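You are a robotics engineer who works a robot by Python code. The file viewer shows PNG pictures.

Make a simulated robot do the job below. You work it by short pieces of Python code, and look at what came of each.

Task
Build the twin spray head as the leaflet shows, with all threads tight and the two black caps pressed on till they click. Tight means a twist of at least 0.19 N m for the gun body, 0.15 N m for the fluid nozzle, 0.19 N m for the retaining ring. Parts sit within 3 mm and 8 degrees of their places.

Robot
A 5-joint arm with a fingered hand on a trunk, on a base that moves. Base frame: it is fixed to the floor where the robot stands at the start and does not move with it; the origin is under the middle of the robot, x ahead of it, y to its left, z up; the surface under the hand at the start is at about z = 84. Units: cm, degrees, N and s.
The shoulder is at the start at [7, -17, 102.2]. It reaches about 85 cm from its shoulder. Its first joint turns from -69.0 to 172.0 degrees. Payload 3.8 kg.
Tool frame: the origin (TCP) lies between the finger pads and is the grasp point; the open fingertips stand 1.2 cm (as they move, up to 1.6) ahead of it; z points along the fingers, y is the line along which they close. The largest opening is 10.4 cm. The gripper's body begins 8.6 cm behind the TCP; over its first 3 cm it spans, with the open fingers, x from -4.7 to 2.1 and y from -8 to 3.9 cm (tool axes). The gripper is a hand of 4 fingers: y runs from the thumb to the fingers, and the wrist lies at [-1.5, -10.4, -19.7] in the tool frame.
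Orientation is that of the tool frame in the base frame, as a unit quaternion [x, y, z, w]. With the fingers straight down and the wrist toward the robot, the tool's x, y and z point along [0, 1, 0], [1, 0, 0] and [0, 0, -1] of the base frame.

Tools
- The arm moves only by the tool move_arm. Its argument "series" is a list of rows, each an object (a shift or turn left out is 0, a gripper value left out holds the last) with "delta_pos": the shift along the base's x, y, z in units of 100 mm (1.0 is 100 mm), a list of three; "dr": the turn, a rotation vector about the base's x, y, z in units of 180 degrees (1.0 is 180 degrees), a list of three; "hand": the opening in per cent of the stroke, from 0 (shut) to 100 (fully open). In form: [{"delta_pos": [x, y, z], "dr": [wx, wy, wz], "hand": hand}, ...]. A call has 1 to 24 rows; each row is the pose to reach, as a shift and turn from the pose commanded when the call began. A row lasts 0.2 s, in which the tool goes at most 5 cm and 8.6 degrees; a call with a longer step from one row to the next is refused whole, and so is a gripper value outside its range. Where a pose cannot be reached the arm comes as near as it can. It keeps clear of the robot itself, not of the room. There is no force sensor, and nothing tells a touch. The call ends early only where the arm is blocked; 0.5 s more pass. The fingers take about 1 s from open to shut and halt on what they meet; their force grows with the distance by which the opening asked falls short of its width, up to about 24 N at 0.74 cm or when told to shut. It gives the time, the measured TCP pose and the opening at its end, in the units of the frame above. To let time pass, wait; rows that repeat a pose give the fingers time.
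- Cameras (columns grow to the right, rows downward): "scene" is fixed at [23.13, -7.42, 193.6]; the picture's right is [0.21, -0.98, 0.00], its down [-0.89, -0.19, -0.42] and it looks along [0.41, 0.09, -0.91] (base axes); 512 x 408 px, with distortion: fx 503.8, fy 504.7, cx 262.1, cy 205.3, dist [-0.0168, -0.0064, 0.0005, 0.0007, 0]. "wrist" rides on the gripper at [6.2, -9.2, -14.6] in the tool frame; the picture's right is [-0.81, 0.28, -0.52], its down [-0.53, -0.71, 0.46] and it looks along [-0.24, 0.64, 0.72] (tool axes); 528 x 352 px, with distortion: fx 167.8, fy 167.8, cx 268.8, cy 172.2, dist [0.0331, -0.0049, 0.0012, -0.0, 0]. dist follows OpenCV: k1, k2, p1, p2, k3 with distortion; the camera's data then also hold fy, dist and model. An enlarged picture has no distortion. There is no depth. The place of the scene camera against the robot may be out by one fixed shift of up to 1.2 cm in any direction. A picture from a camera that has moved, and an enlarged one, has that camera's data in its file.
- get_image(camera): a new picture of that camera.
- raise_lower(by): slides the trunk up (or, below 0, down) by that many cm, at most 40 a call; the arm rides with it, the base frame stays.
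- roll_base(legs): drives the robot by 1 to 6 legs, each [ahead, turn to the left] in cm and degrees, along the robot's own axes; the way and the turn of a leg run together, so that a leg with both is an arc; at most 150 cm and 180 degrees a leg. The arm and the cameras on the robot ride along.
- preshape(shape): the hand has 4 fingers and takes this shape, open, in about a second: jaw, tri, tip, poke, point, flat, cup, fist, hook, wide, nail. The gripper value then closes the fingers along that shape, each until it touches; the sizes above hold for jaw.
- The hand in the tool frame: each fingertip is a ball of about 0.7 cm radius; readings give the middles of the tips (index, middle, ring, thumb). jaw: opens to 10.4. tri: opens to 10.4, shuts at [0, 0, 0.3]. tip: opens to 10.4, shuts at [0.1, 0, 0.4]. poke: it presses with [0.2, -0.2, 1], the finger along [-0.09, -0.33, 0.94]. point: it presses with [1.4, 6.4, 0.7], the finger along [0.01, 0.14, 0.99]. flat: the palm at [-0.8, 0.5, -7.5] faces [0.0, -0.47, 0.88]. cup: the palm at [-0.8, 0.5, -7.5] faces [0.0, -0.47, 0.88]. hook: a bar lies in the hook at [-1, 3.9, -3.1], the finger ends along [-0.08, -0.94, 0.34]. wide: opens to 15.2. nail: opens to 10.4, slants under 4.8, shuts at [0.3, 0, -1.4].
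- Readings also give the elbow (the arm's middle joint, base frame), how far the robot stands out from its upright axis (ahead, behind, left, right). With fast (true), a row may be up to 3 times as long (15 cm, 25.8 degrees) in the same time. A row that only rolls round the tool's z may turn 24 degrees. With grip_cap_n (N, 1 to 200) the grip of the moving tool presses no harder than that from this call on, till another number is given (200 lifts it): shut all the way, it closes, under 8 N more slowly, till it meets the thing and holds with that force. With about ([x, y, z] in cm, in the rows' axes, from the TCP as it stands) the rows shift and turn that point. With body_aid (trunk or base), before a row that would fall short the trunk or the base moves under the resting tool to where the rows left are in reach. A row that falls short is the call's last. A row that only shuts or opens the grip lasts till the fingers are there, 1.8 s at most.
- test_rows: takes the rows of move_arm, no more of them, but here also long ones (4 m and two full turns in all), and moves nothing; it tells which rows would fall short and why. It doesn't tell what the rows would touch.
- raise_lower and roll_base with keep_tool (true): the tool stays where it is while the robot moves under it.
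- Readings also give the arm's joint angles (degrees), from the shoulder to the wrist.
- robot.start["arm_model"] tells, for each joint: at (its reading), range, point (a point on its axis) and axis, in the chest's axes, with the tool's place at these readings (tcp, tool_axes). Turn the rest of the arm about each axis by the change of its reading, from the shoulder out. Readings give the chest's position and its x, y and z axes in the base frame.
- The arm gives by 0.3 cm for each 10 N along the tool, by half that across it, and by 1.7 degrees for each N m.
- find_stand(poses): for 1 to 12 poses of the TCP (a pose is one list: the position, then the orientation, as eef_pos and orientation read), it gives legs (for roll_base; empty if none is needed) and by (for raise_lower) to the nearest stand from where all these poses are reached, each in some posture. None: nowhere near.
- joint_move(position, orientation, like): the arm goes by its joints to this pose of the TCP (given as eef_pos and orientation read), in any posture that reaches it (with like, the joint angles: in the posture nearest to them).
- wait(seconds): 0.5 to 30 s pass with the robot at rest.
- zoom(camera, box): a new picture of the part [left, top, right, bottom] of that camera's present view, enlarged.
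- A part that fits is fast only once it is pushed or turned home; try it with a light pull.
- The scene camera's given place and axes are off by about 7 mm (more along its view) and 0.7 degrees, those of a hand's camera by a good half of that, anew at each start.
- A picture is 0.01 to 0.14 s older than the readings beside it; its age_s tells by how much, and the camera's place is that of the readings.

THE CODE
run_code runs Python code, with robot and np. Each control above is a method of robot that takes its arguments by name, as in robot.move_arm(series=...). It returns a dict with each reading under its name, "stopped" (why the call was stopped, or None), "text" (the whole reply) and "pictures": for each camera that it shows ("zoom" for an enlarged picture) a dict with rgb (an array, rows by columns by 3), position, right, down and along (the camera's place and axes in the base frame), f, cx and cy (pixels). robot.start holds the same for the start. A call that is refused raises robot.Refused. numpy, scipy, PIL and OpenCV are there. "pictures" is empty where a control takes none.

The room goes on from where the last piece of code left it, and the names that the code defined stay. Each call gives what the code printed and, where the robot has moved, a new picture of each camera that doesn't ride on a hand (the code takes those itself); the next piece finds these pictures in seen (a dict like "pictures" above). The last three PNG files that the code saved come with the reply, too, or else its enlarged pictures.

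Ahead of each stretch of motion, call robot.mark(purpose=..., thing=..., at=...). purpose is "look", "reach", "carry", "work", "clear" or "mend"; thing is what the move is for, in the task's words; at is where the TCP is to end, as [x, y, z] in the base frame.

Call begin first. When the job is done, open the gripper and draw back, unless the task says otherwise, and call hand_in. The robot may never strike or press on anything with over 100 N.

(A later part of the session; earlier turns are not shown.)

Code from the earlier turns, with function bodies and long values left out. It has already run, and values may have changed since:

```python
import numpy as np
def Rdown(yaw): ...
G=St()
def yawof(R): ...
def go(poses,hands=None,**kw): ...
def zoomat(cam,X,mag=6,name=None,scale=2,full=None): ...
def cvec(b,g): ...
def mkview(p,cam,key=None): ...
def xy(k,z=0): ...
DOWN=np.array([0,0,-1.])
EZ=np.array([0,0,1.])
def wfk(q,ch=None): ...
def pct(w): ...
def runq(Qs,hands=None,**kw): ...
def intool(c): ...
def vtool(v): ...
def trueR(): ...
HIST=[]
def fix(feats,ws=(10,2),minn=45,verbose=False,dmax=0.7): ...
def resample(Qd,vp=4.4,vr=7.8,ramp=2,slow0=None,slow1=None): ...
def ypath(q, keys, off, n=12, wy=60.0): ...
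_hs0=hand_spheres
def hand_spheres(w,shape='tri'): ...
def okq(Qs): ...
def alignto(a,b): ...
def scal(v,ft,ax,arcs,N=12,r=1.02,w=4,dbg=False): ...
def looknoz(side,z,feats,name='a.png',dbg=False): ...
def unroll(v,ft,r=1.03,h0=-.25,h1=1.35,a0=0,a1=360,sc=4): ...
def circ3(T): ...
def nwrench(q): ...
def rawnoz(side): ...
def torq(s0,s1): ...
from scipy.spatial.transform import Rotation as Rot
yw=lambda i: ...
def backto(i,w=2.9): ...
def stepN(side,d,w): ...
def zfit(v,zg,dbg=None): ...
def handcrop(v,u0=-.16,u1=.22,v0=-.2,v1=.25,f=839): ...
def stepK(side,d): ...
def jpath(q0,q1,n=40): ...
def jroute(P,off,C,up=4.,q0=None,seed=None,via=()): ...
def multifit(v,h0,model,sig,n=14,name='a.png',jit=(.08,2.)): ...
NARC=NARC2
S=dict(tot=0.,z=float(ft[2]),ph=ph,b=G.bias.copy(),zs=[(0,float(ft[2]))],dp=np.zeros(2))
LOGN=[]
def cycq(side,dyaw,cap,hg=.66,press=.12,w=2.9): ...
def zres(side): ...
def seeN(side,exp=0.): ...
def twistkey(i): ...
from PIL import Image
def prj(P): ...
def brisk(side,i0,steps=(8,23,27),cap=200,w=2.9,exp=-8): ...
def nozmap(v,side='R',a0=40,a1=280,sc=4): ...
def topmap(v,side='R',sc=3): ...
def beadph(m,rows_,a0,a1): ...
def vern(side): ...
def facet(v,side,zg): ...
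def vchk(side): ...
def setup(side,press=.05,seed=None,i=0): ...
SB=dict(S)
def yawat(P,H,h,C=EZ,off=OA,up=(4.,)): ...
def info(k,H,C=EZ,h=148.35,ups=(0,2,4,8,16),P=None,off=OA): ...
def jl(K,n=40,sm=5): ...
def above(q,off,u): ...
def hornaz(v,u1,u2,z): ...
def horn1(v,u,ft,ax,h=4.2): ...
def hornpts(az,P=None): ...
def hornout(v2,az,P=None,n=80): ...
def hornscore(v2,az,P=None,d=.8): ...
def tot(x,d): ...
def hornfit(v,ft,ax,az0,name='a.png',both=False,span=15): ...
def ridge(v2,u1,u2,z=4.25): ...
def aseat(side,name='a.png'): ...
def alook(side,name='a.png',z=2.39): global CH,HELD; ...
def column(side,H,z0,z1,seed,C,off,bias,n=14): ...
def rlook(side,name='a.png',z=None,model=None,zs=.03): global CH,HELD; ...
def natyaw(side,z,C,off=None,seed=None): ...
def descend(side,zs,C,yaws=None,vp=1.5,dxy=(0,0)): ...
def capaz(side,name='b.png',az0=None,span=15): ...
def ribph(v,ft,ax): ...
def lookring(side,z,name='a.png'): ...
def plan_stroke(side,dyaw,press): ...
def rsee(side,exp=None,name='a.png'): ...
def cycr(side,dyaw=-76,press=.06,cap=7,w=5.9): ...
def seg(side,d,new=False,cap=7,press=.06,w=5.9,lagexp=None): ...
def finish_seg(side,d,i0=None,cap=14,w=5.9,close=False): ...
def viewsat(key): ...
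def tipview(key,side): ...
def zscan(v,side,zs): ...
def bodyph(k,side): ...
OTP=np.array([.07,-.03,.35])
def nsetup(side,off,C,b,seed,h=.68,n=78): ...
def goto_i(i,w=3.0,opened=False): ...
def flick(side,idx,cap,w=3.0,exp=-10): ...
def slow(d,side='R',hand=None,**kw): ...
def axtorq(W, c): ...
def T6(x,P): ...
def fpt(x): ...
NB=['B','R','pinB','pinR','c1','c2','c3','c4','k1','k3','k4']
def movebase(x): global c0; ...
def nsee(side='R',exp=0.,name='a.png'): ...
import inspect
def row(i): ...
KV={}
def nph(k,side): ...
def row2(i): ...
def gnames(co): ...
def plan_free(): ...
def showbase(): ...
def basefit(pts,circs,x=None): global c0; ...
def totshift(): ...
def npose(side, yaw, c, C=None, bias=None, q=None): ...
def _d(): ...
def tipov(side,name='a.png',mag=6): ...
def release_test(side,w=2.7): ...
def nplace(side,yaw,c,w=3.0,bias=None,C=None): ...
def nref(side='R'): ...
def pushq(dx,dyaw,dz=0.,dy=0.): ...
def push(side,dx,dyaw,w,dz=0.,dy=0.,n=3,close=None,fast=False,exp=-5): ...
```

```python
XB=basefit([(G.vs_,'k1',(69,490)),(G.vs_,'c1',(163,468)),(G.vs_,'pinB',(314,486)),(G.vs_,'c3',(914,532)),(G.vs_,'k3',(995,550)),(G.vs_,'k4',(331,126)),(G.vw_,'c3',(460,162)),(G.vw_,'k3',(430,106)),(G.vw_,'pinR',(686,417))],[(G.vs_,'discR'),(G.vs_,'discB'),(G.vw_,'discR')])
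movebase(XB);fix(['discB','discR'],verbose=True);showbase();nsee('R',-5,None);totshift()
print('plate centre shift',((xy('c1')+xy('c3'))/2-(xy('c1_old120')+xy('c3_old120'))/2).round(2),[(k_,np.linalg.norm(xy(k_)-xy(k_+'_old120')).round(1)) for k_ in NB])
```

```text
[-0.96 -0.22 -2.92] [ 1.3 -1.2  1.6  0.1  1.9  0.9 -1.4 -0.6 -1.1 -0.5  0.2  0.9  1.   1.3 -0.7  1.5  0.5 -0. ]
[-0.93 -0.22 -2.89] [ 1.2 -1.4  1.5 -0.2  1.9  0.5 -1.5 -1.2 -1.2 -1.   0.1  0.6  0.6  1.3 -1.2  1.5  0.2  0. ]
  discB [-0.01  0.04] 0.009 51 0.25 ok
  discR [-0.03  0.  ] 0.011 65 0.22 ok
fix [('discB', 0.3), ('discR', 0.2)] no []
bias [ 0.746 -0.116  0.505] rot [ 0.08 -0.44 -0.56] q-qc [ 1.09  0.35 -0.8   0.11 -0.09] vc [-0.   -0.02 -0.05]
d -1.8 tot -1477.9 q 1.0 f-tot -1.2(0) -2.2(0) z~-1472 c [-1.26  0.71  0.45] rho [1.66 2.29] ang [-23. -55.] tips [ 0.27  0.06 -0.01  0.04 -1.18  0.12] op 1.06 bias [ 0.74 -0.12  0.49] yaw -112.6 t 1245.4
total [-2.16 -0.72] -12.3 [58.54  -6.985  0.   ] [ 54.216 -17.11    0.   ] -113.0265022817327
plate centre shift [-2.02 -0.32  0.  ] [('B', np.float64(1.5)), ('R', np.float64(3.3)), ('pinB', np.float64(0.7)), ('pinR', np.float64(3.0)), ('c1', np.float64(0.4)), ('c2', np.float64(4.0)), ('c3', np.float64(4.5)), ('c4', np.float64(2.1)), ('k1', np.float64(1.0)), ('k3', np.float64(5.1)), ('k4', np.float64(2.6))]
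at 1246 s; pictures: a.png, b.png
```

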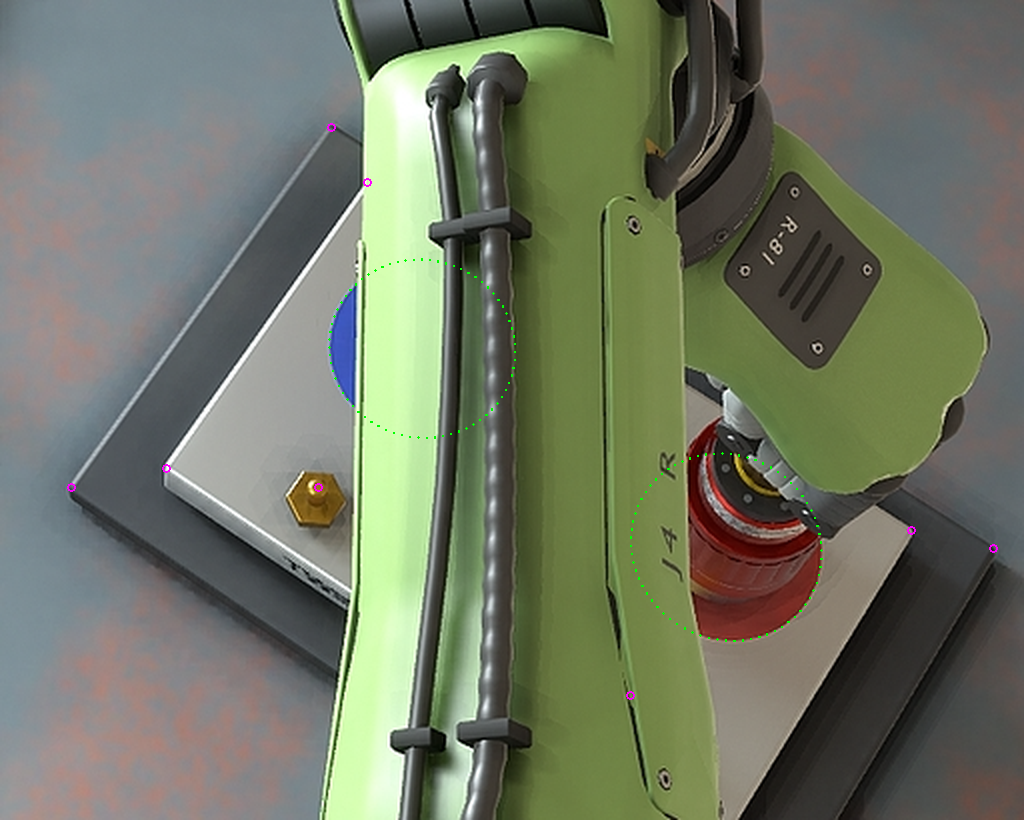

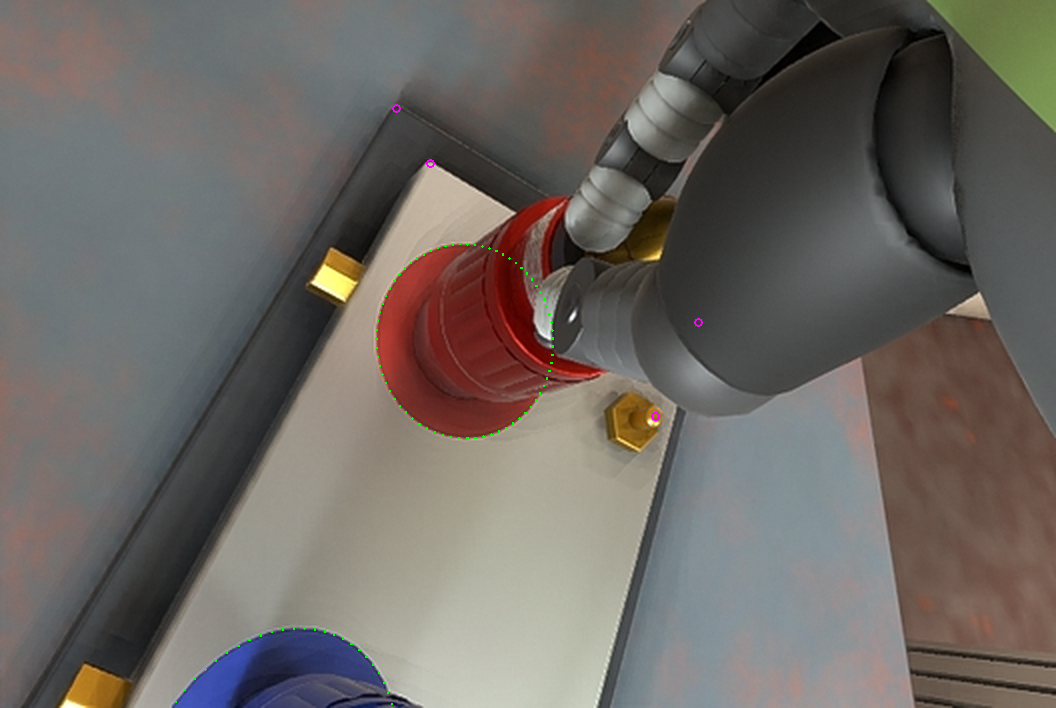

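```python
def sim2(fx,kx,h0,y0,push_,keys,mu=.85,kc=30.,ky=16.,res0=9.,slope=.012,verbose=False,ns=500,R_=1.72):
    # fx: finger x in the hand (last = thumb); push_: how far each spring anchor is driven past first touch; keys: [(theta,dx,dy)] commanded
    n=len(fx);sg=np.r_[np.ones(n-1),-1.];fx=np.array(fx,float);kx=np.array(kx,float);push_=np.array(push_,float)
    H=np.array([h0,y0]);yc=sg*np.sqrt(np.maximum(R_**2-(fx+h0)**2,.01))-y0;P=np.c_[fx,yc]+H;A0=np.c_[fx,yc];u=np.zeros(n);phi=0.;kt=400.;out=[]
    K=[(0,0,0,0),(0,0,0,1)]+[tuple(k)+(1,) for k in keys];th0=0.
    for a,b in zip(K[:-1],K[1:]):
        for s in np.linspace(0,1,ns*4):
            th,dx,dy,g=np.array(a)*(1-s)+np.array(b)*s;th=np.radians(th);Rm=np.array([[np.cos(th),-np.sin(th)],[np.sin(th),np.cos(th)]])
            A=A0-np.c_[0*sg,sg*push_*g];Fs=((A-(P-H)@Rm)*np.c_[kx,np.full(n,ky)])@Rm.T
            rho=np.linalg.norm(P,axis=1);nn=P/rho[:,None];tt=np.c_[-nn[:,1],nn[:,0]];de=np.maximum(R_-rho,0);N=kc*de;r=R_-.7-de/2;al=.7-de/2
            u=np.clip(u,-mu*N/kt,mu*N/kt);Ft=kt*u;dP=(Fs+N[:,None]*nn-Ft[:,None]*tt)/900
            Hc=Rm@(np.array([h0+dx,y0+dy]));dH=(67*(Hc-H)-Fs.sum(0))/900;T=(Ft*r).sum()/100
            ex=T-(res0+slope*np.degrees(phi));dphi=max(ex,0)*.08
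            u+=(dP*tt).sum(1)-al*(th-th0)-r*dphi;P+=dP;H+=dH;phi+=dphi;th0=th
        Pl=P@Rm;Hl=H@Rm
        out.append(dict(th=round(np.degrees(th)),T=round(T,3),adv=round(np.degrees(phi),1),c=(-Hl).round(2),tips=(Pl-Hl).round(2).ravel(),Fnet=(Fs.sum(0)@Rm).round(),N=N.round(),ratio=(Ft/np.maximum(N,.01)).round(2),ang=np.degrees(np.arctan2(Pl[:,1],Pl[:,0])).round()))
        if verbose: print(out[-1])
    return out
print('centred tip grip (as measured: 13 N, c .25, I .22,1.22 T .01,-1.29)');sim2([.04,0],[110,13.5],-.02,.03,[1.45,1.45],[(6,-.3,0),(16,-.42,0)],verbose=True)
print('wedge tip grip');sim2([.04,0],[110,13.5],.35,.1,[1.45,1.45],[(11,-.25,0),(22,-.5,0)],res0=.14,verbose=True)
print('tip, 1.45 wide, plain turn');sim2([.04,0],[110,13.5],.1,0,[.9,.9],[(16,0,0),(30,0,0),(50,0,0)],verbose=True)
for pm in(1.45,.75):
    print('tri, thumb against middle finger',pm);sim2([-.88,0],[110,13.5],.62,0,[pm,1.45],[(15,.05,0),(30,.1,0),(45,.15,0)],verbose=True)
```

```text
centred tip grip (as measured: 13 N, c .25, I .22,1.22 T .01,-1.29)
{'th': 0, 'T': np.float64(-0.006), 'adv': np.float64(0.0), 'c': array([ 0.02, -0.03]), 'tips': array([ 0.04,  1.19,  0.01, -1.25]), 'Fnet': array([ 0., -0.]), 'N': array([15., 15.]), 'ratio': array([-0.03, -0.02]), 'ang': array([ 89., -91.])}
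{'th': 6, 'T': np.float64(0.09), 'adv': np.float64(0.0), 'c': array([ 0.11, -0.03]), 'tips': array([ 0.17,  1.17,  0.01, -1.24]), 'Fnet': array([-14.,   0.]), 'N': array([16., 15.]), 'ratio': array([ 0.85, -0.09]), 'ang': array([ 87., -95.])}
{'th': 16, 'T': np.float64(0.068), 'adv': np.float64(0.0), 'c': array([ 0.27, -0.04]), 'tips': array([ 0.14,  1.2 ,  0.04, -1.24]), 'Fnet': array([-11.,  -0.]), 'N': array([14., 15.]), 'ratio': array([ 0.85, -0.23]), 'ang': array([  96., -101.])}
wedge tip grip
{'th': 0, 'T': np.float64(-0.028), 'adv': np.float64(0.0), 'c': array([-0.29, -0.1 ]), 'tips': array([ 0.01,  1.11, -0.03, -1.3 ]), 'Fnet': array([ 4., -0.]), 'N': array([14., 15.]), 'ratio': array([-0.51,  0.25]), 'ang': array([ 76., -78.])}
{'th': 11, 'T': np.float64(0.066), 'adv': np.float64(0.0), 'c': array([-0.24, -0.08]), 'tips': array([ 0.14,  1.01, -0.13, -1.29]), 'Fnet': array([-9.,  1.]), 'N': array([17., 15.]), 'ratio': array([0.34, 0.2 ]), 'ang': array([ 71., -85.])}
{'th': 22, 'T': np.float64(0.131), 'adv': np.float64(0.0), 'c': array([-0.17, -0.05]), 'tips': array([ 0.26,  0.87, -0.21, -1.27]), 'Fnet': array([-21.,   3.]), 'N': array([21., 15.]), 'ratio': array([0.81, 0.15]), 'ang': array([ 65., -92.])}
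tip, 1.45 wide, plain turn
{'th': 0, 'T': np.float64(-0.009), 'adv': np.float64(0.0), 'c': array([-0.09, -0.  ]), 'tips': array([ 0.03,  1.41, -0.  , -1.41]), 'Fnet': array([ 1., -0.]), 'N': array([9., 9.]), 'ratio': array([-0.18,  0.06]), 'ang': array([ 85., -87.])}
{'th': 16, 'T': np.float64(0.099), 'adv': np.float64(0.0), 'c': array([-0.19,  0.01]), 'tips': array([ 0.14,  1.34, -0.34, -1.38]), 'Fnet': array([-6.,  1.]), 'N': array([11., 10.]), 'ratio': array([0.77, 0.37]), 'ang': array([ 76., -96.])}
{'th': 30, 'T': np.float64(0.115), 'adv': np.float64(0.0), 'c': array([-0.17,  0.  ]), 'tips': array([ 0.14,  1.33, -0.52, -1.34]), 'Fnet': array([-4.,  0.]), 'N': array([11., 10.]), 'ratio': array([0.85, 0.46]), 'ang': array([  77., -105.])}
{'th': 50, 'T': np.float64(0.121), 'adv': np.float64(0.0), 'c': array([-0.11, -0.02]), 'tips': array([ 0.14,  1.34, -0.73, -1.24]), 'Fnet': array([-1., -2.]), 'N': array([10., 11.]), 'ratio': array([0.85, 0.53]), 'ang': array([  80., -117.])}
tri, thumb against middle finger 1.45
{'th': 0, 'T': np.float64(0.115), 'adv': np.float64(0.0), 'c': array([-0.64,  0.01]), 'tips': array([-0.84,  1.23, -0.17, -1.16]), 'Fnet': array([-2.,  0.]), 'N': array([15., 14.]), 'ratio': array([0.44, 0.59]), 'ang': array([ 99., -68.])}
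{'th': 15, 'T': np.float64(0.172), 'adv': np.float64(0.0), 'c': array([-0.76,  0.02]), 'tips': array([-0.77,  1.22, -0.48, -1.19]), 'Fnet': array([-6.,  1.]), 'N': array([15., 15.]), 'ratio': array([0.81, 0.68]), 'ang': array([ 91., -77.])}
{'th': 30, 'T': np.float64(0.181), 'adv': np.float64(0.0), 'c': array([-0.78,  0.02]), 'tips': array([-0.75,  1.21, -0.71, -1.18]), 'Fnet': array([-4.,  1.]), 'N': array([16., 16.]), 'ratio': array([0.85, 0.67]), 'ang': array([ 89., -87.])}
{'th': 45, 'T': np.float64(0.179), 'adv': np.float64(0.0), 'c': array([-0.79,  0.01]), 'tips': array([-0.75,  1.2 , -0.92, -1.14]), 'Fnet': array([-2.,  0.]), 'N': array([16., 17.]), 'ratio': array([0.85, 0.62]), 'ang': array([ 88., -96.])}
tri, thumb against middle finger 0.75
{'th': 0, 'T': np.float64(0.096), 'adv': np.float64(0.0), 'c': array([-0.63,  0.09]), 'tips': array([-0.86,  1.51, -0.15, -1.1 ]), 'Fnet': array([-1.,  6.]), 'N': array([ 8., 13.]), 'ratio': array([0.48, 0.57]), 'ang': array([ 99., -68.])}
{'th': 15, 'T': np.float64(0.133), 'adv': np.float64(0.0), 'c': array([-0.69,  0.1 ]), 'tips': array([-0.82,  1.53, -0.41, -1.13]), 'Fnet': array([-1.,  6.]), 'N': array([ 9., 14.]), 'ratio': array([0.85, 0.63]), 'ang': array([ 95., -77.])}
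{'th': 30, 'T': np.float64(0.135), 'adv': np.float64(0.0), 'c': array([-0.69,  0.1 ]), 'tips': array([-0.82,  1.52, -0.62, -1.12]), 'Fnet': array([2., 6.]), 'N': array([ 9., 15.]), 'ratio': array([0.85, 0.62]), 'ang': array([ 95., -87.])}
{'th': 45, 'T': np.float64(0.135), 'adv': np.float64(0.0), 'c': array([-0.7 ,  0.09]), 'tips': array([-0.82,  1.52, -0.83, -1.09]), 'Fnet': array([5., 6.]), 'N': array([ 9., 16.]), 'ratio': array([0.85, 0.59]), 'ang': array([ 95., -96.])}
at 1246 s; pictures: none, as the robot has not moved
```

```python
HD={h_[0]:h_ for h_ in HIST}
def tab(i,side):
    v=KV.get((i+1,side));l=G.log[i]
    if v is None: return
    p,R=vtool(v);c=R.T@(xy(side+'_old464',97.85)-p);T=np.array(l['fingertips'])[[0,3] if l['shape']=='tip' else [0,1,3]];d=T[:,:2]-c[:2]
    h=HD.get(i+1);b=R.T@(p-h[3]) if h else np.zeros(3)
    ph=scal(v,xy(side+'_old464',97.19),EZ,NARC,w=2.5)
    print(i,l['shape'],'op%.2f'%l['opening'],'yaw%.0f'%yawof(R),'c',c.round(2),'rho',np.linalg.norm(d,axis=1).round(2),'ang',np.degrees(np.arctan2(d[:,1],d[:,0])).round(),'h',(c[2]-T[:,2]+.66).round(2),'x',T[:,0],'bias',b.round(2),'ph',ph)
for i_ in range(444,463): tab(i_,'R')
for i_ in list(range(276,311)): tab(i_,'B')
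for i_ in list(range(359,375)): tab(i_,'R')
tipov('R')
```

```text
0.23] rho [1.44 1.48 1.45] ang [ 48. 125. -85.] h [0.59 0.61 0.65] x [ 0.81 -1.   -0.04] bias [ 0.39 -0.01 -0.18] ph (29.8, 0.99)
279 tri op1.41 yaw-87 c [-0.16 -0.01  0.25] rho [1.45 1.5  1.44] ang [ 48. 124. -85.] h [0.61 0.63 0.67] x [ 0.81 -1.   -0.04] bias [ 0.38 -0.06 -0.2 ] ph (17.4, 1.0)
280 tri op1.38 yaw-98 c [-0.12  0.02  0.26] rho [1.41 1.46 1.46] ang [ 44. 117. -87.] h [0.59 0.69 0.68] x [ 0.9  -0.77 -0.04] bias [ 0.3  -0.13 -0.21] ph (8.1, 1.0)
281 tri op1.33 yaw-109 c [-0.12  0.06  0.25] rho [1.28 1.54 1.21] ang [ 39. 121. -84.] h [0.58 0.59 0.78] x [ 0.88 -0.92  0.01] bias [ 0.26 -0.2  -0.2 ] ph (7.3, 0.07)
282 tri op0.67 yaw-120 c [ 0.01 -0.03  0.31] rho [1.15 1.4  1.16] ang [  38.  127. -102.] h [0.66 0.66 0.8 ] x [ 0.91 -0.83 -0.24] bias [ 0.11 -0.13 -0.26] ph (27.9, 1.0)
283 tri op2.94 yaw-120 c [-0.07  0.12  0.21] rho [2.3  2.21 2.39] ang [ 65. 109. -93.] h [0.47 0.39 0.55] x [ 0.91 -0.8  -0.19] bias [ 0.18 -0.28 -0.16] ph (28.0, 1.0)
284 tri op2.93 yaw-54 c [-0.05  0.12  0.45] rho [2.14 2.22 2.38] ang [ 66. 110. -93.] h [0.74 0.63 0.79] x [ 0.84 -0.8  -0.19] bias [ 0.31  0.05 -0.2 ] ph (27.6, 0.99)
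285 tri op1.24 yaw-68 c [-0.02  0.07  0.35] rho [1.4  1.61 1.43] ang [ 48. 125. -94.] h [0.78 0.74 0.86] x [ 0.91 -0.94 -0.12] bias [ 0.3   0.02 -0.1 ] ph (27.7, 0.99)
286 tri op0.99 yaw-80 c [-0.06  0.02  0.43] rho [1.16 1.4  1.15] ang [ 41. 122. -95.] h [0.77 0.68 0.9 ] x [ 0.82 -0.79 -0.15] bias [ 0.35 -0.02 -0.16] ph (24.8, 0.99)
287 tri op2.84 yaw-80 c [-0.06 -0.01  0.42] rho [2.3  2.38 2.22] ang [ 64. 111. -91.] h [0.68 0.63 0.78] x [ 0.94 -0.92 -0.09] bias [ 0.35  0.01 -0.15] ph (23.7, 1.0)
288 tri op0.90 yaw-80 c [-0.15  0.04  0.51] rho [1.2  1.2  1.22] ang [ 33. 131. -89.] h [0.82 0.9  0.96] x [ 0.86 -0.94 -0.12] bias [ 0.44 -0.03 -0.25] ph (22.1, 1.0)
289 tri op0.63 yaw-92 c [-0.44  0.52  0.82] rho [1.38 1.13 0.96] ang [ -8. 112. -68.] h [1.3  0.91 1.53] x [ 0.93 -0.87 -0.08] bias [ 0.71 -0.6  -0.51] ph (20.8, 0.71)
290 tri op3.26 yaw-92 c [-0.05  0.06  0.44] rho [2.34 2.36 2.37] ang [ 67. 111. -89.] h [0.75 0.68 0.8 ] x [ 0.87 -0.9   0.  ] bias [ 0.32 -0.14 -0.14] ph (12.5, 1.0)
291 tri op3.10 yaw-66 c [0.09 0.12 0.48] rho [2.23 2.36 2.43] ang [ 70. 115. -92.] h [0.79 0.72 0.84] x [ 0.87 -0.9   0.  ] bias [ 0.21  0.01 -0.19] ph (12.9, 1.0)
292 tri op1.36 yaw-66 c [0.07 0.09 0.47] rho [1.5  1.63 1.63] ang [ 59. 133. -92.] h [0.75 0.77 0.87] x [ 0.84 -1.04  0.02] bias [ 0.23  0.04 -0.19] ph (13.4, 1.0)
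293 tri op1.06 yaw-74 c [0.31 0.04 0.5 ] rho [1.17 1.46 1.16] ang [  60.  139. -109.] h [0.91 0.87 0.93] x [ 0.9  -0.79 -0.08] bias [ 0.03  0.03 -0.23] ph (18.7, 1.0)
294 tri op2.92 yaw-74 c [0.1  0.14 0.4 ] rho [2.16 2.22 2.45] ang [ 68. 117. -94.] h [0.63 0.76 0.74] x [ 0.91 -0.9  -0.06] bias [ 0.23 -0.06 -0.13] ph (18.2, 1.0)
295 tri op1.64 yaw-74 c [0.07 0.16 0.45] rho [1.29 1.57 1.25] ang [ 56. 129. -89.] h [0.74 0.94 1.05] x [ 0.79 -0.91  0.09] bias [ 0.26 -0.09 -0.18] ph (17.8, 1.0)
296 tri op2.85 yaw-53 c [-0.06  0.02  0.15] rho [2.32 2.26 2.26] ang [ 69. 109. -88.] h [0.45 0.38 0.5 ] x [ 0.79 -0.78  0.01] bias [ 0.27  0.09 -0.24] ph (19.4, 0.99)
297 tri op1.14 yaw-53 c [-0.53  0.28  0.5 ] rho [1.39 1.31 1.43] ang [ 16. 112. -52.] h [0.86 0.77 1.04] x [ 0.81 -1.01  0.35] bias [ 0.74 -0.16 -0.59] ph (27.3, 1.0)
298 tri op2.92 yaw-53 c [-0.06  0.07  0.17] rho [2.37 2.29 2.32] ang [ 64. 110. -88.] h [0.48 0.41 0.48] x [ 0.99 -0.84  0.02] bias [ 0.27  0.04 -0.26] ph (21.7, 1.0)
299 tri op2.95 yaw-57 c [-0.09  0.08  0.21] rho [2.38 2.27 2.33] ang [ 63. 109. -87.] h [0.52 0.45 0.52] x [ 0.99 -0.84  0.02] bias [ 0.31  0.01 -0.14] ph (22.4, 1.0)
300 tri op1.40 yaw-93 c [-0.08  0.17  0.65] rho [1.31 1.52 1.39] ang [ 44. 124. -84.] h [1.05 0.94 1.12] x [ 0.86 -0.94  0.06] bias [ 0.29 -0.27 -0.58] ph (15.9, 0.93)
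301 tri op3.16 yaw-93 c [-0.04  0.09  0.26] rho [2.31 2.26 2.24] ang [ 68. 111. -89.] h [0.49 0.58 0.73] x [ 0.84 -0.85  0.01] bias [ 0.25 -0.18 -0.19] ph (14.0, 0.53)
302 tri op3.10 yaw-65 c [ 0.05 -0.    0.36] rho [2.19 2.38 2.15] ang [ 66. 112. -91.] h [0.63 0.68 0.83] x [ 0.93 -0.85  0.01] bias [ 0.23  0.04 -0.28] ph (15.7, 0.29)
303 tri op1.32 yaw-65 c [0.03 0.02 0.38] rho [1.34 1.46 1.31] ang [ 53. 124. -96.] h [0.8  0.66 0.9 ] x [ 0.84 -0.8  -0.12] bias [ 0.26  0.02 -0.31] ph (20.0, 1.0)
304 tri op1.06 yaw-71 c [0.   0.01 0.41] rho [1.3  1.47 1.21] ang [ 52. 129. -90.] h [0.81 0.71 0.9 ] x [ 0.8  -0.91  0.  ] bias [ 0.35 -0.03 -0.33] ph (17.2, 0.4)
305 tri op1.05 yaw-79 c [ 0.06 -0.01  0.29] rho [1.18 1.52 1.12] ang [  47.  130. -101.] h [0.64 0.59 0.85] x [ 0.87 -0.91 -0.15] bias [ 0.3  -0.04 -0.22] ph (29.8, 1.0)
306 tri op1.02 yaw-87 c [ 0.11 -0.03  0.3 ] rho [1.16 1.53 1.25] ang [ 49. 130. -97.] h [0.65 0.53 0.86] x [ 0.87 -0.88 -0.04] bias [ 0.26 -0.07 -0.23] ph (23.4, 1.0)
307 tri op0.84 yaw-96 c [ 0.22 -0.1   0.29] rho [1.34 1.42 1.3 ] ang [  59.  137. -109.] h [0.59 0.67 0.73] x [ 0.92 -0.82 -0.21] bias [ 0.14 -0.06 -0.22] ph (28.4, 1.0)
308 tri op0.91 yaw-95 c [ 0.21 -0.07  0.3 ] rho [1.25 1.39 1.33] ang [  57.  138. -108.] h [0.68 0.68 0.74] x [ 0.89 -0.82 -0.21] bias [ 0.15 -0.09 -0.23] ph (28.5, 0.99)
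309 tri op0.91 yaw-95 c [ 0.21 -0.07  0.31] rho [1.25 1.39 1.33] ang [  57.  138. -108.] h [0.69 0.69 0.75] x [ 0.89 -0.82 -0.21] bias [ 0.15 -0.09 -0.23] ph (28.8, 0.99)
310 tri op3.01 yaw-95 c [ 0.06 -0.08  0.22] rho [2.44 2.4  2.17] ang [ 71. 114. -93.] h [0.46 0.58 0.61] x [ 0.86 -0.9  -0.07] bias [ 0.3  -0.08 -0.14] ph (0.2, 1.0)
359 tri op1.34 yaw-148 c [-0.1   0.11  0.27] rho [1.41 1.47 1.57] ang [ 52. 123. -93.] h [0.5  0.56 0.62] x [ 0.77 -0.91 -0.17] bias [-0.16 -0.09 -0.16] ph (28.7, 0.98)
360 tri op2.96 yaw-71 c [-0.05 -0.06  0.42] rho [2.4  2.27 2.22] ang [ 67. 111. -89.] h [0.64 0.71 0.76] x [ 0.87 -0.85 -0.03] bias [-0.04 -0.11 -0.18] ph (25.1, 1.0)
361 tri op1.37 yaw-129 c [-0.07 -0.02  0.33] rho [1.46 1.47 1.59] ang [ 49. 123. -87.] h [0.61 0.54 0.69] x [ 0.89 -0.87  0.02] bias [-0.15 -0.01 -0.24] ph (26.5, 0.47)
362 tri op3.07 yaw-71 c [-0.14 -0.05  0.39] rho [2.42 2.35 2.09] ang [ 65. 108. -89.] h [0.57 0.57 0.76] x [ 0.88 -0.88 -0.09] bias [ 0.05 -0.08 -0.17] ph (0.7, 0.99)
363 tri op0.70 yaw-143 c [-0.14 -0.51  0.46] rho [1.8  1.37 1.47] ang [ 56. 125.  53.] h [0.68 0.97 1.66] x [ 0.87 -0.94  0.74] bias [-0.03  0.5  -0.37] ph (15.7, 1.0)
364 tri op3.06 yaw-139 c [-0.14  0.09  3.02] rho [2.38 2.18 2.35] ang [ 64. 110. -88.] h [3.31 3.31 3.35] x [ 0.91 -0.88 -0.07] bias [-0.04 -0.06 -0.13] ph (13.4, 1.0)
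365 tri op3.06 yaw-90 c [-0.12 -0.03  0.43] rho [2.48 2.3  2.22] ang [ 66. 109. -89.] h [0.72 0.72 0.76] x [ 0.91 -0.88 -0.07] bias [ 0.03 -0.13 -0.31] ph (13.4, 0.59)
366 tri op1.44 yaw-90 c [-0.14  0.    0.43] rho [1.46 1.67 1.53] ang [ 49. 120. -81.] h [0.71 0.67 0.8 ] x [ 0.82 -0.97  0.11] bias [ 0.05 -0.15 -0.32] ph (13.2, 0.44)
367 tri op1.31 yaw-96 c [-0.16 -0.04  0.36] rho [1.54 1.5  1.61] ang [ 46. 120. -87.] h [0.62 0.78 0.75] x [ 0.92 -0.9  -0.08] bias [ 0.02 -0.08 -0.26] ph (14.2, 1.0)
368 tri op1.14 yaw-102 c [-0.13  0.07  0.59] rho [1.33 1.32 1.28] ang [ 36. 130. -79.] h [0.89 0.93 1.11] x [ 0.95 -0.98  0.12] bias [-0.03 -0.15 -0.51] ph (10.1, 0.57)
369 tri op2.77 yaw-102 c [-0.09 -0.02  0.36] rho [2.34 2.27 2.35] ang [ 65. 111. -88.] h [0.64 0.66 0.74] x [ 0.91 -0.91 -0.02] bias [-0.07 -0.06 -0.28] ph (5.0, 0.99)
370 tri op2.63 yaw-71 c [0.02 0.09 0.34] rho [2.13 2.14 2.26] ang [ 64. 116. -90.] h [0.57 0.66 0.7 ] x [ 0.95 -0.91  0.01] bias [-0.02 -0.17 -0.23] ph (4.7, 0.46)
371 tri op1.68 yaw-129 c [ 0.06 -0.1   0.53] rho [2.01 2.06 0.72] ang [  58.  119. -112.] h [0.81 0.74 1.22] x [ 1.13 -0.93 -0.22] bias [-0.17  0.03 -0.44] ph (18.1, 1.0)
372 tri op2.94 yaw-129 c [0.05 0.02 0.3 ] rho [2.33 2.36 2.43] ang [ 69. 115. -91.] h [0.54 0.49 0.56] x [ 0.87 -0.95  0.02] bias [-0.16 -0.09 -0.22] ph (28.5, 1.0)
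374 tri op2.53 yaw-126 c [-0.08 -0.13  0.21] rho [2.46 2.45 2.19] ang [ 67. 111. -88.] h [0.51 0.4  0.53] x [ 0.89 -0.95  0.  ] bias [ 0.02  0.01 -0.11] ph (21.0, 0.88)
at 1246 s; pictures: a.png
```

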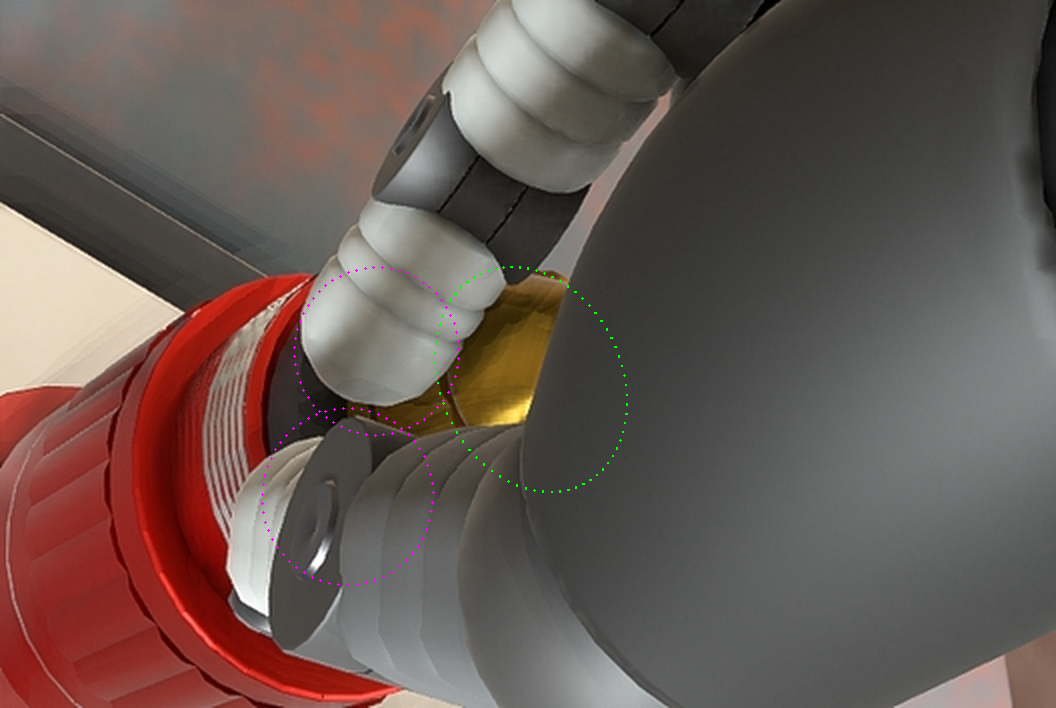

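```python
for i_ in range(444,463): tab(i_,'R')
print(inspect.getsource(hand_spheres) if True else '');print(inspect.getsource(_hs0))
```

```text
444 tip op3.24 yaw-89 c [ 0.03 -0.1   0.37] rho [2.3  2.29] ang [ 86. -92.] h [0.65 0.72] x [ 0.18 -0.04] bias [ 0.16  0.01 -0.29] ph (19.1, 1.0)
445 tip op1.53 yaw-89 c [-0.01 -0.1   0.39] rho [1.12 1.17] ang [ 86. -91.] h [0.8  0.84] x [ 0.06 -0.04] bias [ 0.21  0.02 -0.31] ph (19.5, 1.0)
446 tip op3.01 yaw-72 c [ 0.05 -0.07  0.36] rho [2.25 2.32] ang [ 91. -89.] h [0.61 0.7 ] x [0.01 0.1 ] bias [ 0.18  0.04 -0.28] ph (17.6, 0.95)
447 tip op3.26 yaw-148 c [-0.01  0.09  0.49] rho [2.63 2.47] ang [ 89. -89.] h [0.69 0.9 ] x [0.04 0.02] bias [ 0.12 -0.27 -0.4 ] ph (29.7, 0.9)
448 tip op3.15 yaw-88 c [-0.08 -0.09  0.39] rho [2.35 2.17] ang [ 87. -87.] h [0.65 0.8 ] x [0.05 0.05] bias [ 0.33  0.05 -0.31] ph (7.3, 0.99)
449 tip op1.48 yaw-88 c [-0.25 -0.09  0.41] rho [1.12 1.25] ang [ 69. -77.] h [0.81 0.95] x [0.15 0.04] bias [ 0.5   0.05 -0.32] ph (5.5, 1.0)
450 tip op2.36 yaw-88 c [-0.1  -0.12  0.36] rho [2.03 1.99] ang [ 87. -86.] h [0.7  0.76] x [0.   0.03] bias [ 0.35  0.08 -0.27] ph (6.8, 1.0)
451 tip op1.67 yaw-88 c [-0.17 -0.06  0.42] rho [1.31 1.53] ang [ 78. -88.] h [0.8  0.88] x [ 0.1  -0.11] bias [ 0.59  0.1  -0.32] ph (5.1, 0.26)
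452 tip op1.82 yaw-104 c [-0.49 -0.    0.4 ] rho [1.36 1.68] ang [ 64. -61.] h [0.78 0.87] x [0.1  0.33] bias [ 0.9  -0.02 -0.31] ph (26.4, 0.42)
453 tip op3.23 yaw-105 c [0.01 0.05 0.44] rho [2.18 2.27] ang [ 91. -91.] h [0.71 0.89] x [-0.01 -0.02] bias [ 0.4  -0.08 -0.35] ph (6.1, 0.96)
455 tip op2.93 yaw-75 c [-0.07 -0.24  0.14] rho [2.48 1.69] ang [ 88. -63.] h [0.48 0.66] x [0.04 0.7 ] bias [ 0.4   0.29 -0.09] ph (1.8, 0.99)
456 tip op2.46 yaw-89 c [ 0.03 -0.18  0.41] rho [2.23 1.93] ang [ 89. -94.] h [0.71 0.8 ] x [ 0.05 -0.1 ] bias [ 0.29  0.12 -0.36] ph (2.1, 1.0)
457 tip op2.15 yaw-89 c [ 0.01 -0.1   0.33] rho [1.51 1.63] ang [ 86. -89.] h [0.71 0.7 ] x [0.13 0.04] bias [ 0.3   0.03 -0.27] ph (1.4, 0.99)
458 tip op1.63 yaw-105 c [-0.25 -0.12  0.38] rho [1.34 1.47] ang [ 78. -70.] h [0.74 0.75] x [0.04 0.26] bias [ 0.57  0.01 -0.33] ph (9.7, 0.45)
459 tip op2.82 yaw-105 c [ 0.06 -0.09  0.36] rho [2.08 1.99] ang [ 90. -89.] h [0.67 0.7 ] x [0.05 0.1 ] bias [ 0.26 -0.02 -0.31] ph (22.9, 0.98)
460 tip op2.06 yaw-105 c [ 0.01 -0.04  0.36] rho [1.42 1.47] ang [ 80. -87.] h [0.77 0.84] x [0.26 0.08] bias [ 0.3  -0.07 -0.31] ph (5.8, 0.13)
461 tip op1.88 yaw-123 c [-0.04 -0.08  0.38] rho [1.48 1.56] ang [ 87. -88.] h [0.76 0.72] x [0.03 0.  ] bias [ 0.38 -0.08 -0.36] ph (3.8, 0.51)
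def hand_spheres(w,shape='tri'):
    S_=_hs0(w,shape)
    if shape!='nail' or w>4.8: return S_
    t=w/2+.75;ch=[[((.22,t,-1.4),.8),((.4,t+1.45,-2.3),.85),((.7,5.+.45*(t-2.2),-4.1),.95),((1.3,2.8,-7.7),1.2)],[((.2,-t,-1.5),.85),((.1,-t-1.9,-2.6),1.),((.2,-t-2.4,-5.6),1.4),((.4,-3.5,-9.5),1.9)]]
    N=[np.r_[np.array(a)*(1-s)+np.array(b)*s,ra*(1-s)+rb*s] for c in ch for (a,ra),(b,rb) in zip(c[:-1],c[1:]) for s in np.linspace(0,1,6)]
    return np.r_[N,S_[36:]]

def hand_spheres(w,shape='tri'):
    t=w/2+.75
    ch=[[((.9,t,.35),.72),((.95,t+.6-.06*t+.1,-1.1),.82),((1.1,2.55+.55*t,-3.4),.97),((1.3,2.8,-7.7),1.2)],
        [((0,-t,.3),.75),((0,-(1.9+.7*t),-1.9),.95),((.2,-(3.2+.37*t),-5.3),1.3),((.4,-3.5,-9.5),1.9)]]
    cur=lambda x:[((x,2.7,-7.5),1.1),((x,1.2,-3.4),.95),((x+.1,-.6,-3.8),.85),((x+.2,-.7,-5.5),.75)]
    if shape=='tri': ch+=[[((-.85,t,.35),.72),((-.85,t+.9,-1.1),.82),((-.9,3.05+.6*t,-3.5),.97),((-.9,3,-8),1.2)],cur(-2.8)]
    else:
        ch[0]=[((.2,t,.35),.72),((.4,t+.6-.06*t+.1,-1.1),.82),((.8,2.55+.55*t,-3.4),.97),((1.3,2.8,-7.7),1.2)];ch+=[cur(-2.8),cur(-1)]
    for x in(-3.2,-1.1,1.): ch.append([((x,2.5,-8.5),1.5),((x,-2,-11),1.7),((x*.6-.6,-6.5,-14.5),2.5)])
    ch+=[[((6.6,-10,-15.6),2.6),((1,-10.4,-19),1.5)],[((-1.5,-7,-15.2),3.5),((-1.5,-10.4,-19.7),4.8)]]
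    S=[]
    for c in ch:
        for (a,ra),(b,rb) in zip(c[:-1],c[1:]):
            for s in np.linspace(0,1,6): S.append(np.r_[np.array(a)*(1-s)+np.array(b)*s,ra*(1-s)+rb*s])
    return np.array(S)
at 1246 s; pictures: none, as the robot has not moved
```

```python
def tipang(i,side):
    v=KV.get((i+1,side));l=G.log[i]
    if v is None: return None
    p,R=vtool(v);T=np.array(l['fingertips'])[[0,3] if l['shape']=='tip' else [0,1,3]];X=p+T@R.T-xy(side+'_old464',0)
    return np.hypot(X[:,0],X[:,1]),np.degrees(np.arctan2(X[:,1],X[:,0])),X[:,2]
print([round(float(z_[0])) for z_ in S['zs']]);print([round(float(z_[0])) for z_ in SB['zs']]);print(type(LOGN),len(LOGN),LOGN[:3] if isinstance(LOGN,list) else '')
idxB=[i for i in range(225,278) if G.log[i]['shape']=='tri' and G.log[i]['opening']<2 and G.log[i]['eef_pos'][2]<99 and G.log[i]['eef_pos'][2]>97];print(idxB,[round(yawof(Rot.from_quat(G.log[i]['orientation']).as_matrix())) for i in idxB])
D_=[]
for i_,z_ in zip(range(323,362,2),S['zs'][1:]):
    t=tipang(i_,'R')
    if t is None: continue
    for k_ in range(3): D_.append((k_,t[0][k_],(t[1][k_]-z_[0])%360))
D_=np.array(D_);m_=np.array([D_[D_[:,0]==k_,1].mean() for k_ in range(3)]);e_=D_[:,1]-m_[D_[:,0].astype(int)];print(m_,e_.std(),len(e_))
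for N_ in range(1,25):
    z_=2*np.mean(e_*np.exp(1j*N_*np.radians(D_[:,2])));print(N_,round(abs(z_),3),round(np.degrees(np.angle(z_))/N_%(360/N_),1),end=' | ')
```

```text
[0, -64, -134, -190, -259, -326, -390, -444, -521, -596, -669, -741, -815, -887, -958, -1031, -1103, -1174, -1245, -1317, -1372]
[0, -58, -128, -201, -274, -348, -418, -488, -560, -633, -704, -777, -852, -923, -996, -1066, -1140, -1215, -1286, -1360]
<class 'list'> 20 [(8, np.float64(73.5192279707643), np.float64(0.9856187930271832), np.float64(1.5169948823503934), np.float64(11.509243486707845)), (8, np.float64(9.343384362558382), np.float64(0.9782123980878862), np.float64(1.5040627451583652), np.float64(4.78390088934303)), (14, np.float64(-61.59343036233149), np.float64(0.9688470362259173), np.float64(1.4484218751011715), np.float64(7.338113478361336))]
[233, 234, 237, 240, 242, 244, 246, 248, 250, 252, 254, 256, 258, 260, 262, 264, 266, 268, 270, 272, 274, 276] [50, 50, -43, -117, -133, -133, -132, -132, -132, -132, -132, -132, -132, -132, -132, -132, -132, -132, -134, -134, -134, -134]
[1.488 1.499 1.552] 0.05351426683745484 60
1 0.007 196.4 | 2 0.012 68.5 | 3 0.016 60.5 | 4 0.016 45.2 | 5 0.028 55.9 | 6 0.009 14.7 | 7 0.021 6.0 | 8 0.007 39.0 | 9 0.009 21.8 | 10 0.007 27.7 | 11 0.008 2.2 | 12 0.019 29.2 | 13 0.008 0.7 | 14 0.013 7.2 | 15 0.021 6.6 | 16 0.019 20.4 | 17 0.012 17.0 | 18 0.008 9.9 | 19 0.018 4.0 | 20 0.011 0.7 | 21 0.014 10.8 | 22 0.015 9.1 | 23 0.013 9.7 | 24 0.017 0.4 |
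at 1246 s; pictures: none, as the robot has not moved
```

```python
def _e():
    G.bias=np.array([.33,-.12,.33]);q=G.qc.copy();p,R=wfk(q);y=yawof(R);C=R.T@DOWN;P=p+R@OTP+G.bias;print('free c',R.T@(xy('R',97.85)-p-G.bias))
    Ry=Rdown(y);q1=ypath(q,[(P+Ry@[.7,.1,0]+[0,0,.1],y,C)],OTP)[-1];q2=ypath(q,[(P+Ry@[1.3,.4,0]+[0,0,.1],y,C)],OTP)[-1]
    Qd=ypath(q2,[(xy('R',97.87)+Ry@[.3,0,0],y+5,C),(xy('R',97.87),-96,cvec(2.2,0))],np.array([.03,-.07,.35]));Qs=resample(Qd,vp=1.2,vr=8.3,ramp=1)
    for k in [q1,q2]+list(Qs): p_,R_=wfk(k);print((R_.T@(xy('R',97.85)-p_-G.bias)).round(2),round(yawof(R_)),(R_.T@DOWN).round(3),k.round())
    return q1,q2,Qs
qe1,qe2,Qs=_e()
```

```text
free c [-0.936  0.548  0.311]
[-1.64  0.45  0.41] -112 [-0.001  0.038  0.999] [  16.   32.   69. -105.  117.]
[-2.24  0.15  0.42] -112 [-0.001  0.038  0.999] [  17.   32.   68. -104.  116.]
[-1.7   0.05  0.41] -111 [-0.002  0.034  0.999] [  15.   32.   70. -105.  116.]
[-0.63 -0.08  0.38] -108 [-0.002  0.027  1.   ] [  12.   33.   74. -105.  115.]
[-0.1  -0.1   0.37] -101 [-0.001  0.029  1.   ] [   9.   33.   79. -103.  111.]
[-0.   -0.08  0.37] -97 [-0.     0.029  1.   ] [   7.   34.   81. -102.  108.]
[ 0.03 -0.07  0.37] -96 [0.    0.029 1.   ] [   7.   34.   82. -102.  108.]
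at 1246 s; pictures: none, as the robot has not moved
```

```python
robot.mark(purpose='mend',thing='fluid nozzle',at=[54.2,-17.1,98.2])
runq([qe1,qe2]);runq([qe2]+list(Qs),[pct(3.0)]*(len(Qs)+1));ok_=nsee('R',0)
if not ok_: showbase()
```

```text
d 1.9 tot -1476.0 q 1.0 f-tot -2.1(14) -0.8(7) z~-1424 c [0.1  0.   0.48] rho [2.21 2.34] ang [ 89. -92.] tips [ 0.14  2.21  0.44  0.01 -2.34  0.31] op 2.85 bias [ 0.26 -0.06  0.44] yaw -96.6 t 1248.5
at 1248 s; pictures: scene, a.png
```

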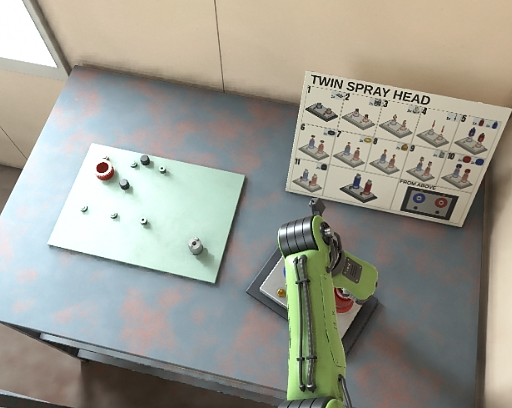

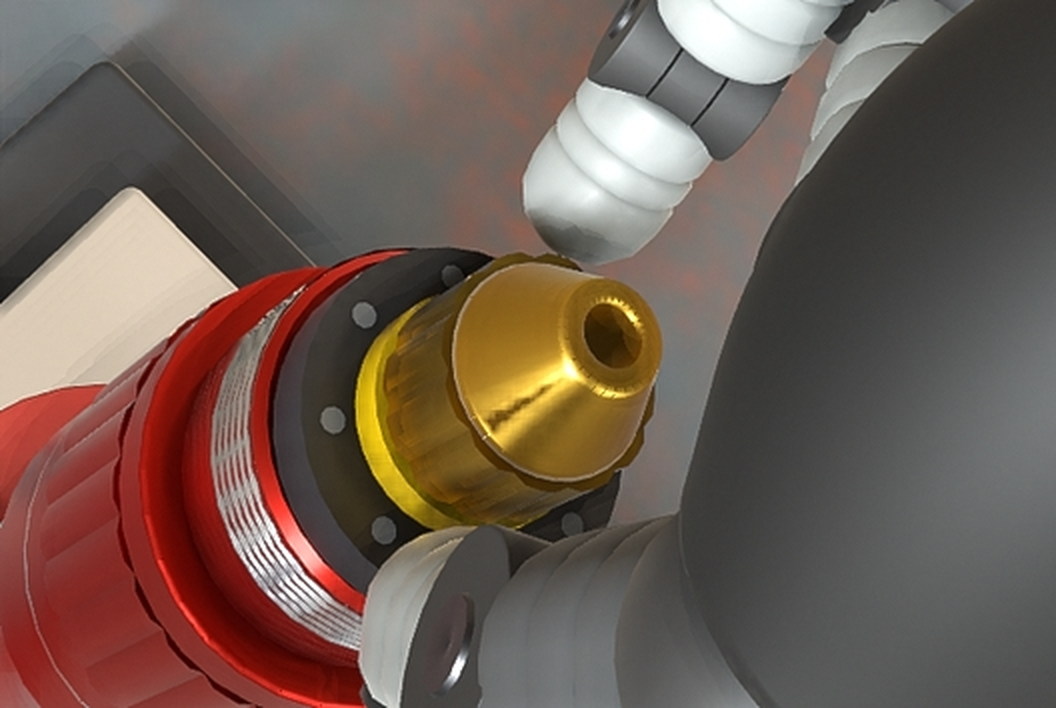

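```python
def push(side,d,dyaw,w,n=3,close=None,fast=False,exp=-5):
    q1=pushq(d[0],dyaw,d[2],d[1]);Pz=[];Hd=[];qa=G.qc
    if close is not None:
        qa=pushq(close[0],0,close[2],close[1])
        if np.any(close): Pz=[wfk(qa)];Hd=[None]
        Pz+=[wfk(qa)];Hd+=[pct(w)]
    Pz+=[wfk(qa+(q1-qa)*(j+1)/n) for j in range(n)];Hd+=[None]*n
    ok=go(Pz,Hd,grip_cap_n=200,**({'fast':True} if fast else {}));G.qc=q1.copy()
    if not nsee(side,exp): showbase();return False
    db=trueR().T@(G.bias-G.nref['bias']);print('defl tool',db.round(2),'~F',(db/[.015,.015,.03]).round(0));tipov(side,'b.png')
    return ok
nref('R');robot.mark(purpose='work',thing='fluid nozzle',at=[54.2,-17.1,98.2])
push('R',(.08,.04,-.1),20,1.45,n=3,close=(.08,.04,-.1))
```

```text
NO DISC
at 1251 s; pictures: scene, a.png, b.png
```

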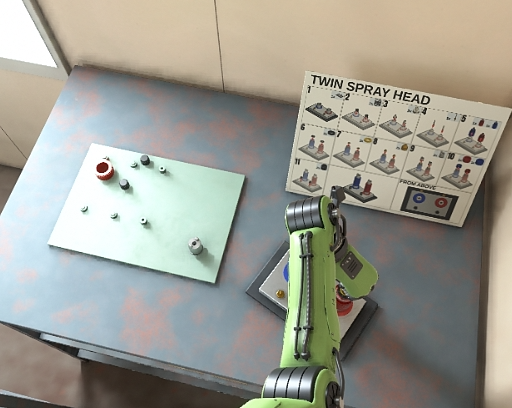

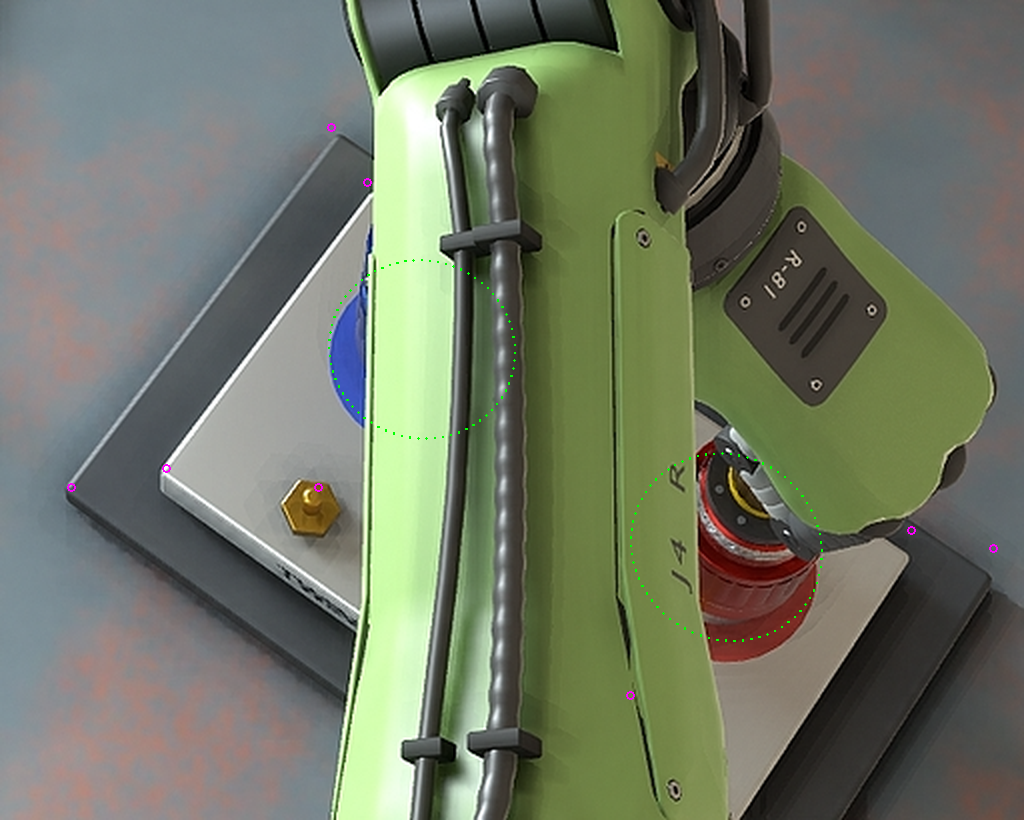

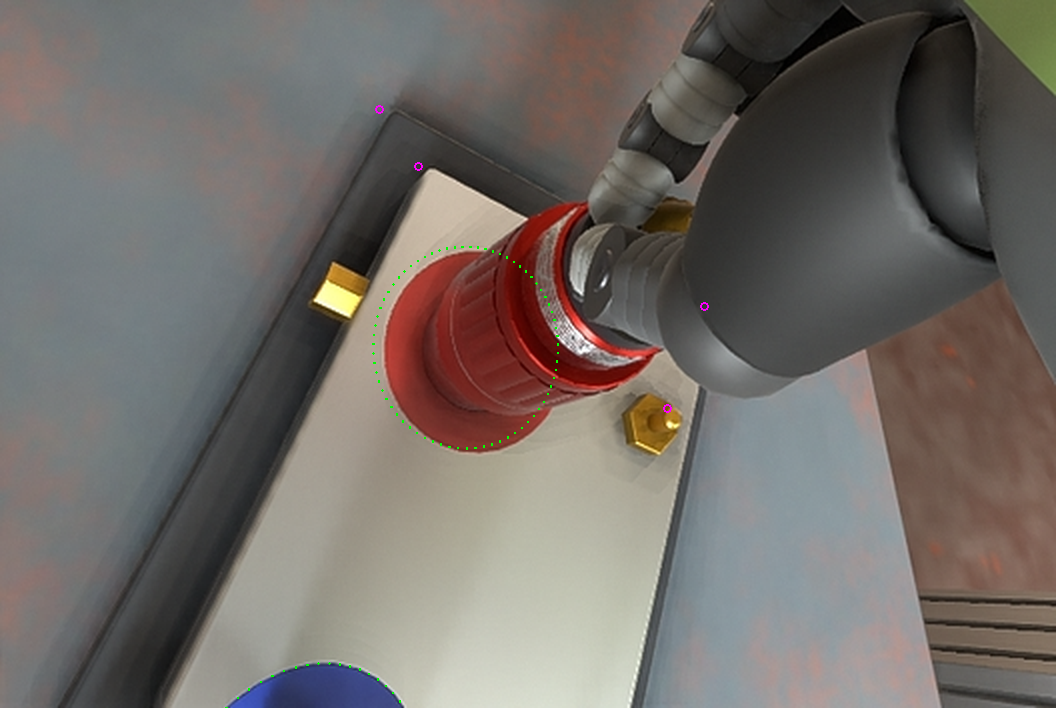

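```python
print(G.st['fingertips'],G.st['opening'],G.q-G.qc,G.bias)
XB=basefit([(G.vs_,'k1',(66,493)),(G.vs_,'c1',(160,475)),(G.vs_,'pinB',(309,496)),(G.vs_,'c3',(909,556)),(G.vs_,'k3',(991,577)),(G.vs_,'k4',(336,134)),(G.vw_,'c3',(429,167)),(G.vw_,'k3',(396,110)),(G.vw_,'pinR',(672,420))],[(G.vs_,'discR'),(G.vs_,'discB'),(G.vw_,'discR'),(G.vw_,'discB')])
movebase(XB);fix(['discB','discR'],verbose=True);nsee('R',-5,None);totshift();tipov('R','a.png')
print('plate centre shift',((xy('c1')+xy('c3'))/2-(xy('c1_old120')+xy('c3_old120'))/2).round(2))
v_=mkview(zoomat('scene',xy('R',98.),12),'scene');Image.fromarray(np.asarray(v_['rgb']).astype('uint8')).resize((1024,816),Image.LANCZOS).save('b.png')
```

```text
[[0.26, 0.57, 0.06], [-0.92, -0.33, -5.79], [-2.55, -0.62, -6.41], [0.13, -0.69, 0.03]] 1.37 [ 1.159  0.35  -1.071  0.299  0.126] [ 1.043 -0.302  0.385]
[-0.43  0.03 -1.18] [ 0.6 -1.4  0.9 -1.1  1.9 -0.3 -1.  -3.1 -1.  -3.6 -0.6  0.5  4.1  1.   1.5  1.1  4.5 -3. ]
[-0.44  0.01 -1.27] [ 0.9 -1.7  1.2 -1.3  2.2 -0.4 -0.7 -2.7 -0.7 -3.2  0.   0.4  4.5  0.7  1.8  0.9  4.6 -3.2]
  discB [0.32 0.04] 0.002 45 0.2 ok
  discR [0.23 0.08] 0.001 71 0.24 ok
fix [('discB@B_old474', 0.6), ('discB', 2.9), ('discR', 0.6)] no []
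bias [ 0.927 -0.329  0.441] rot [-0.06 -0.51 -0.84] q-qc [ 1.16  0.35 -1.07  0.3   0.13] vc [ 0.11 -0.03  0.01]
d -15.2 tot -1491.2 q 0.99 f-tot 4.1(0) -2.4(0) z~-1114 c [-1.16  0.15  0.32] rho [1.48 1.53] ang [ 17. -33.] tips [ 0.26  0.57  0.06  0.13 -0.69  0.03] op 1.37 bias [ 0.91 -0.33  0.4 ] yaw -116.8 t 1250.5
total [-2.49 -0.68] -14.1 [58.37  -7.008  0.   ] [ 53.736 -17.007   0.   ] -114.2934609160281
plate centre shift [-2.44 -0.26  0.  ]
at 1251 s; pictures: a.png, b.png
```

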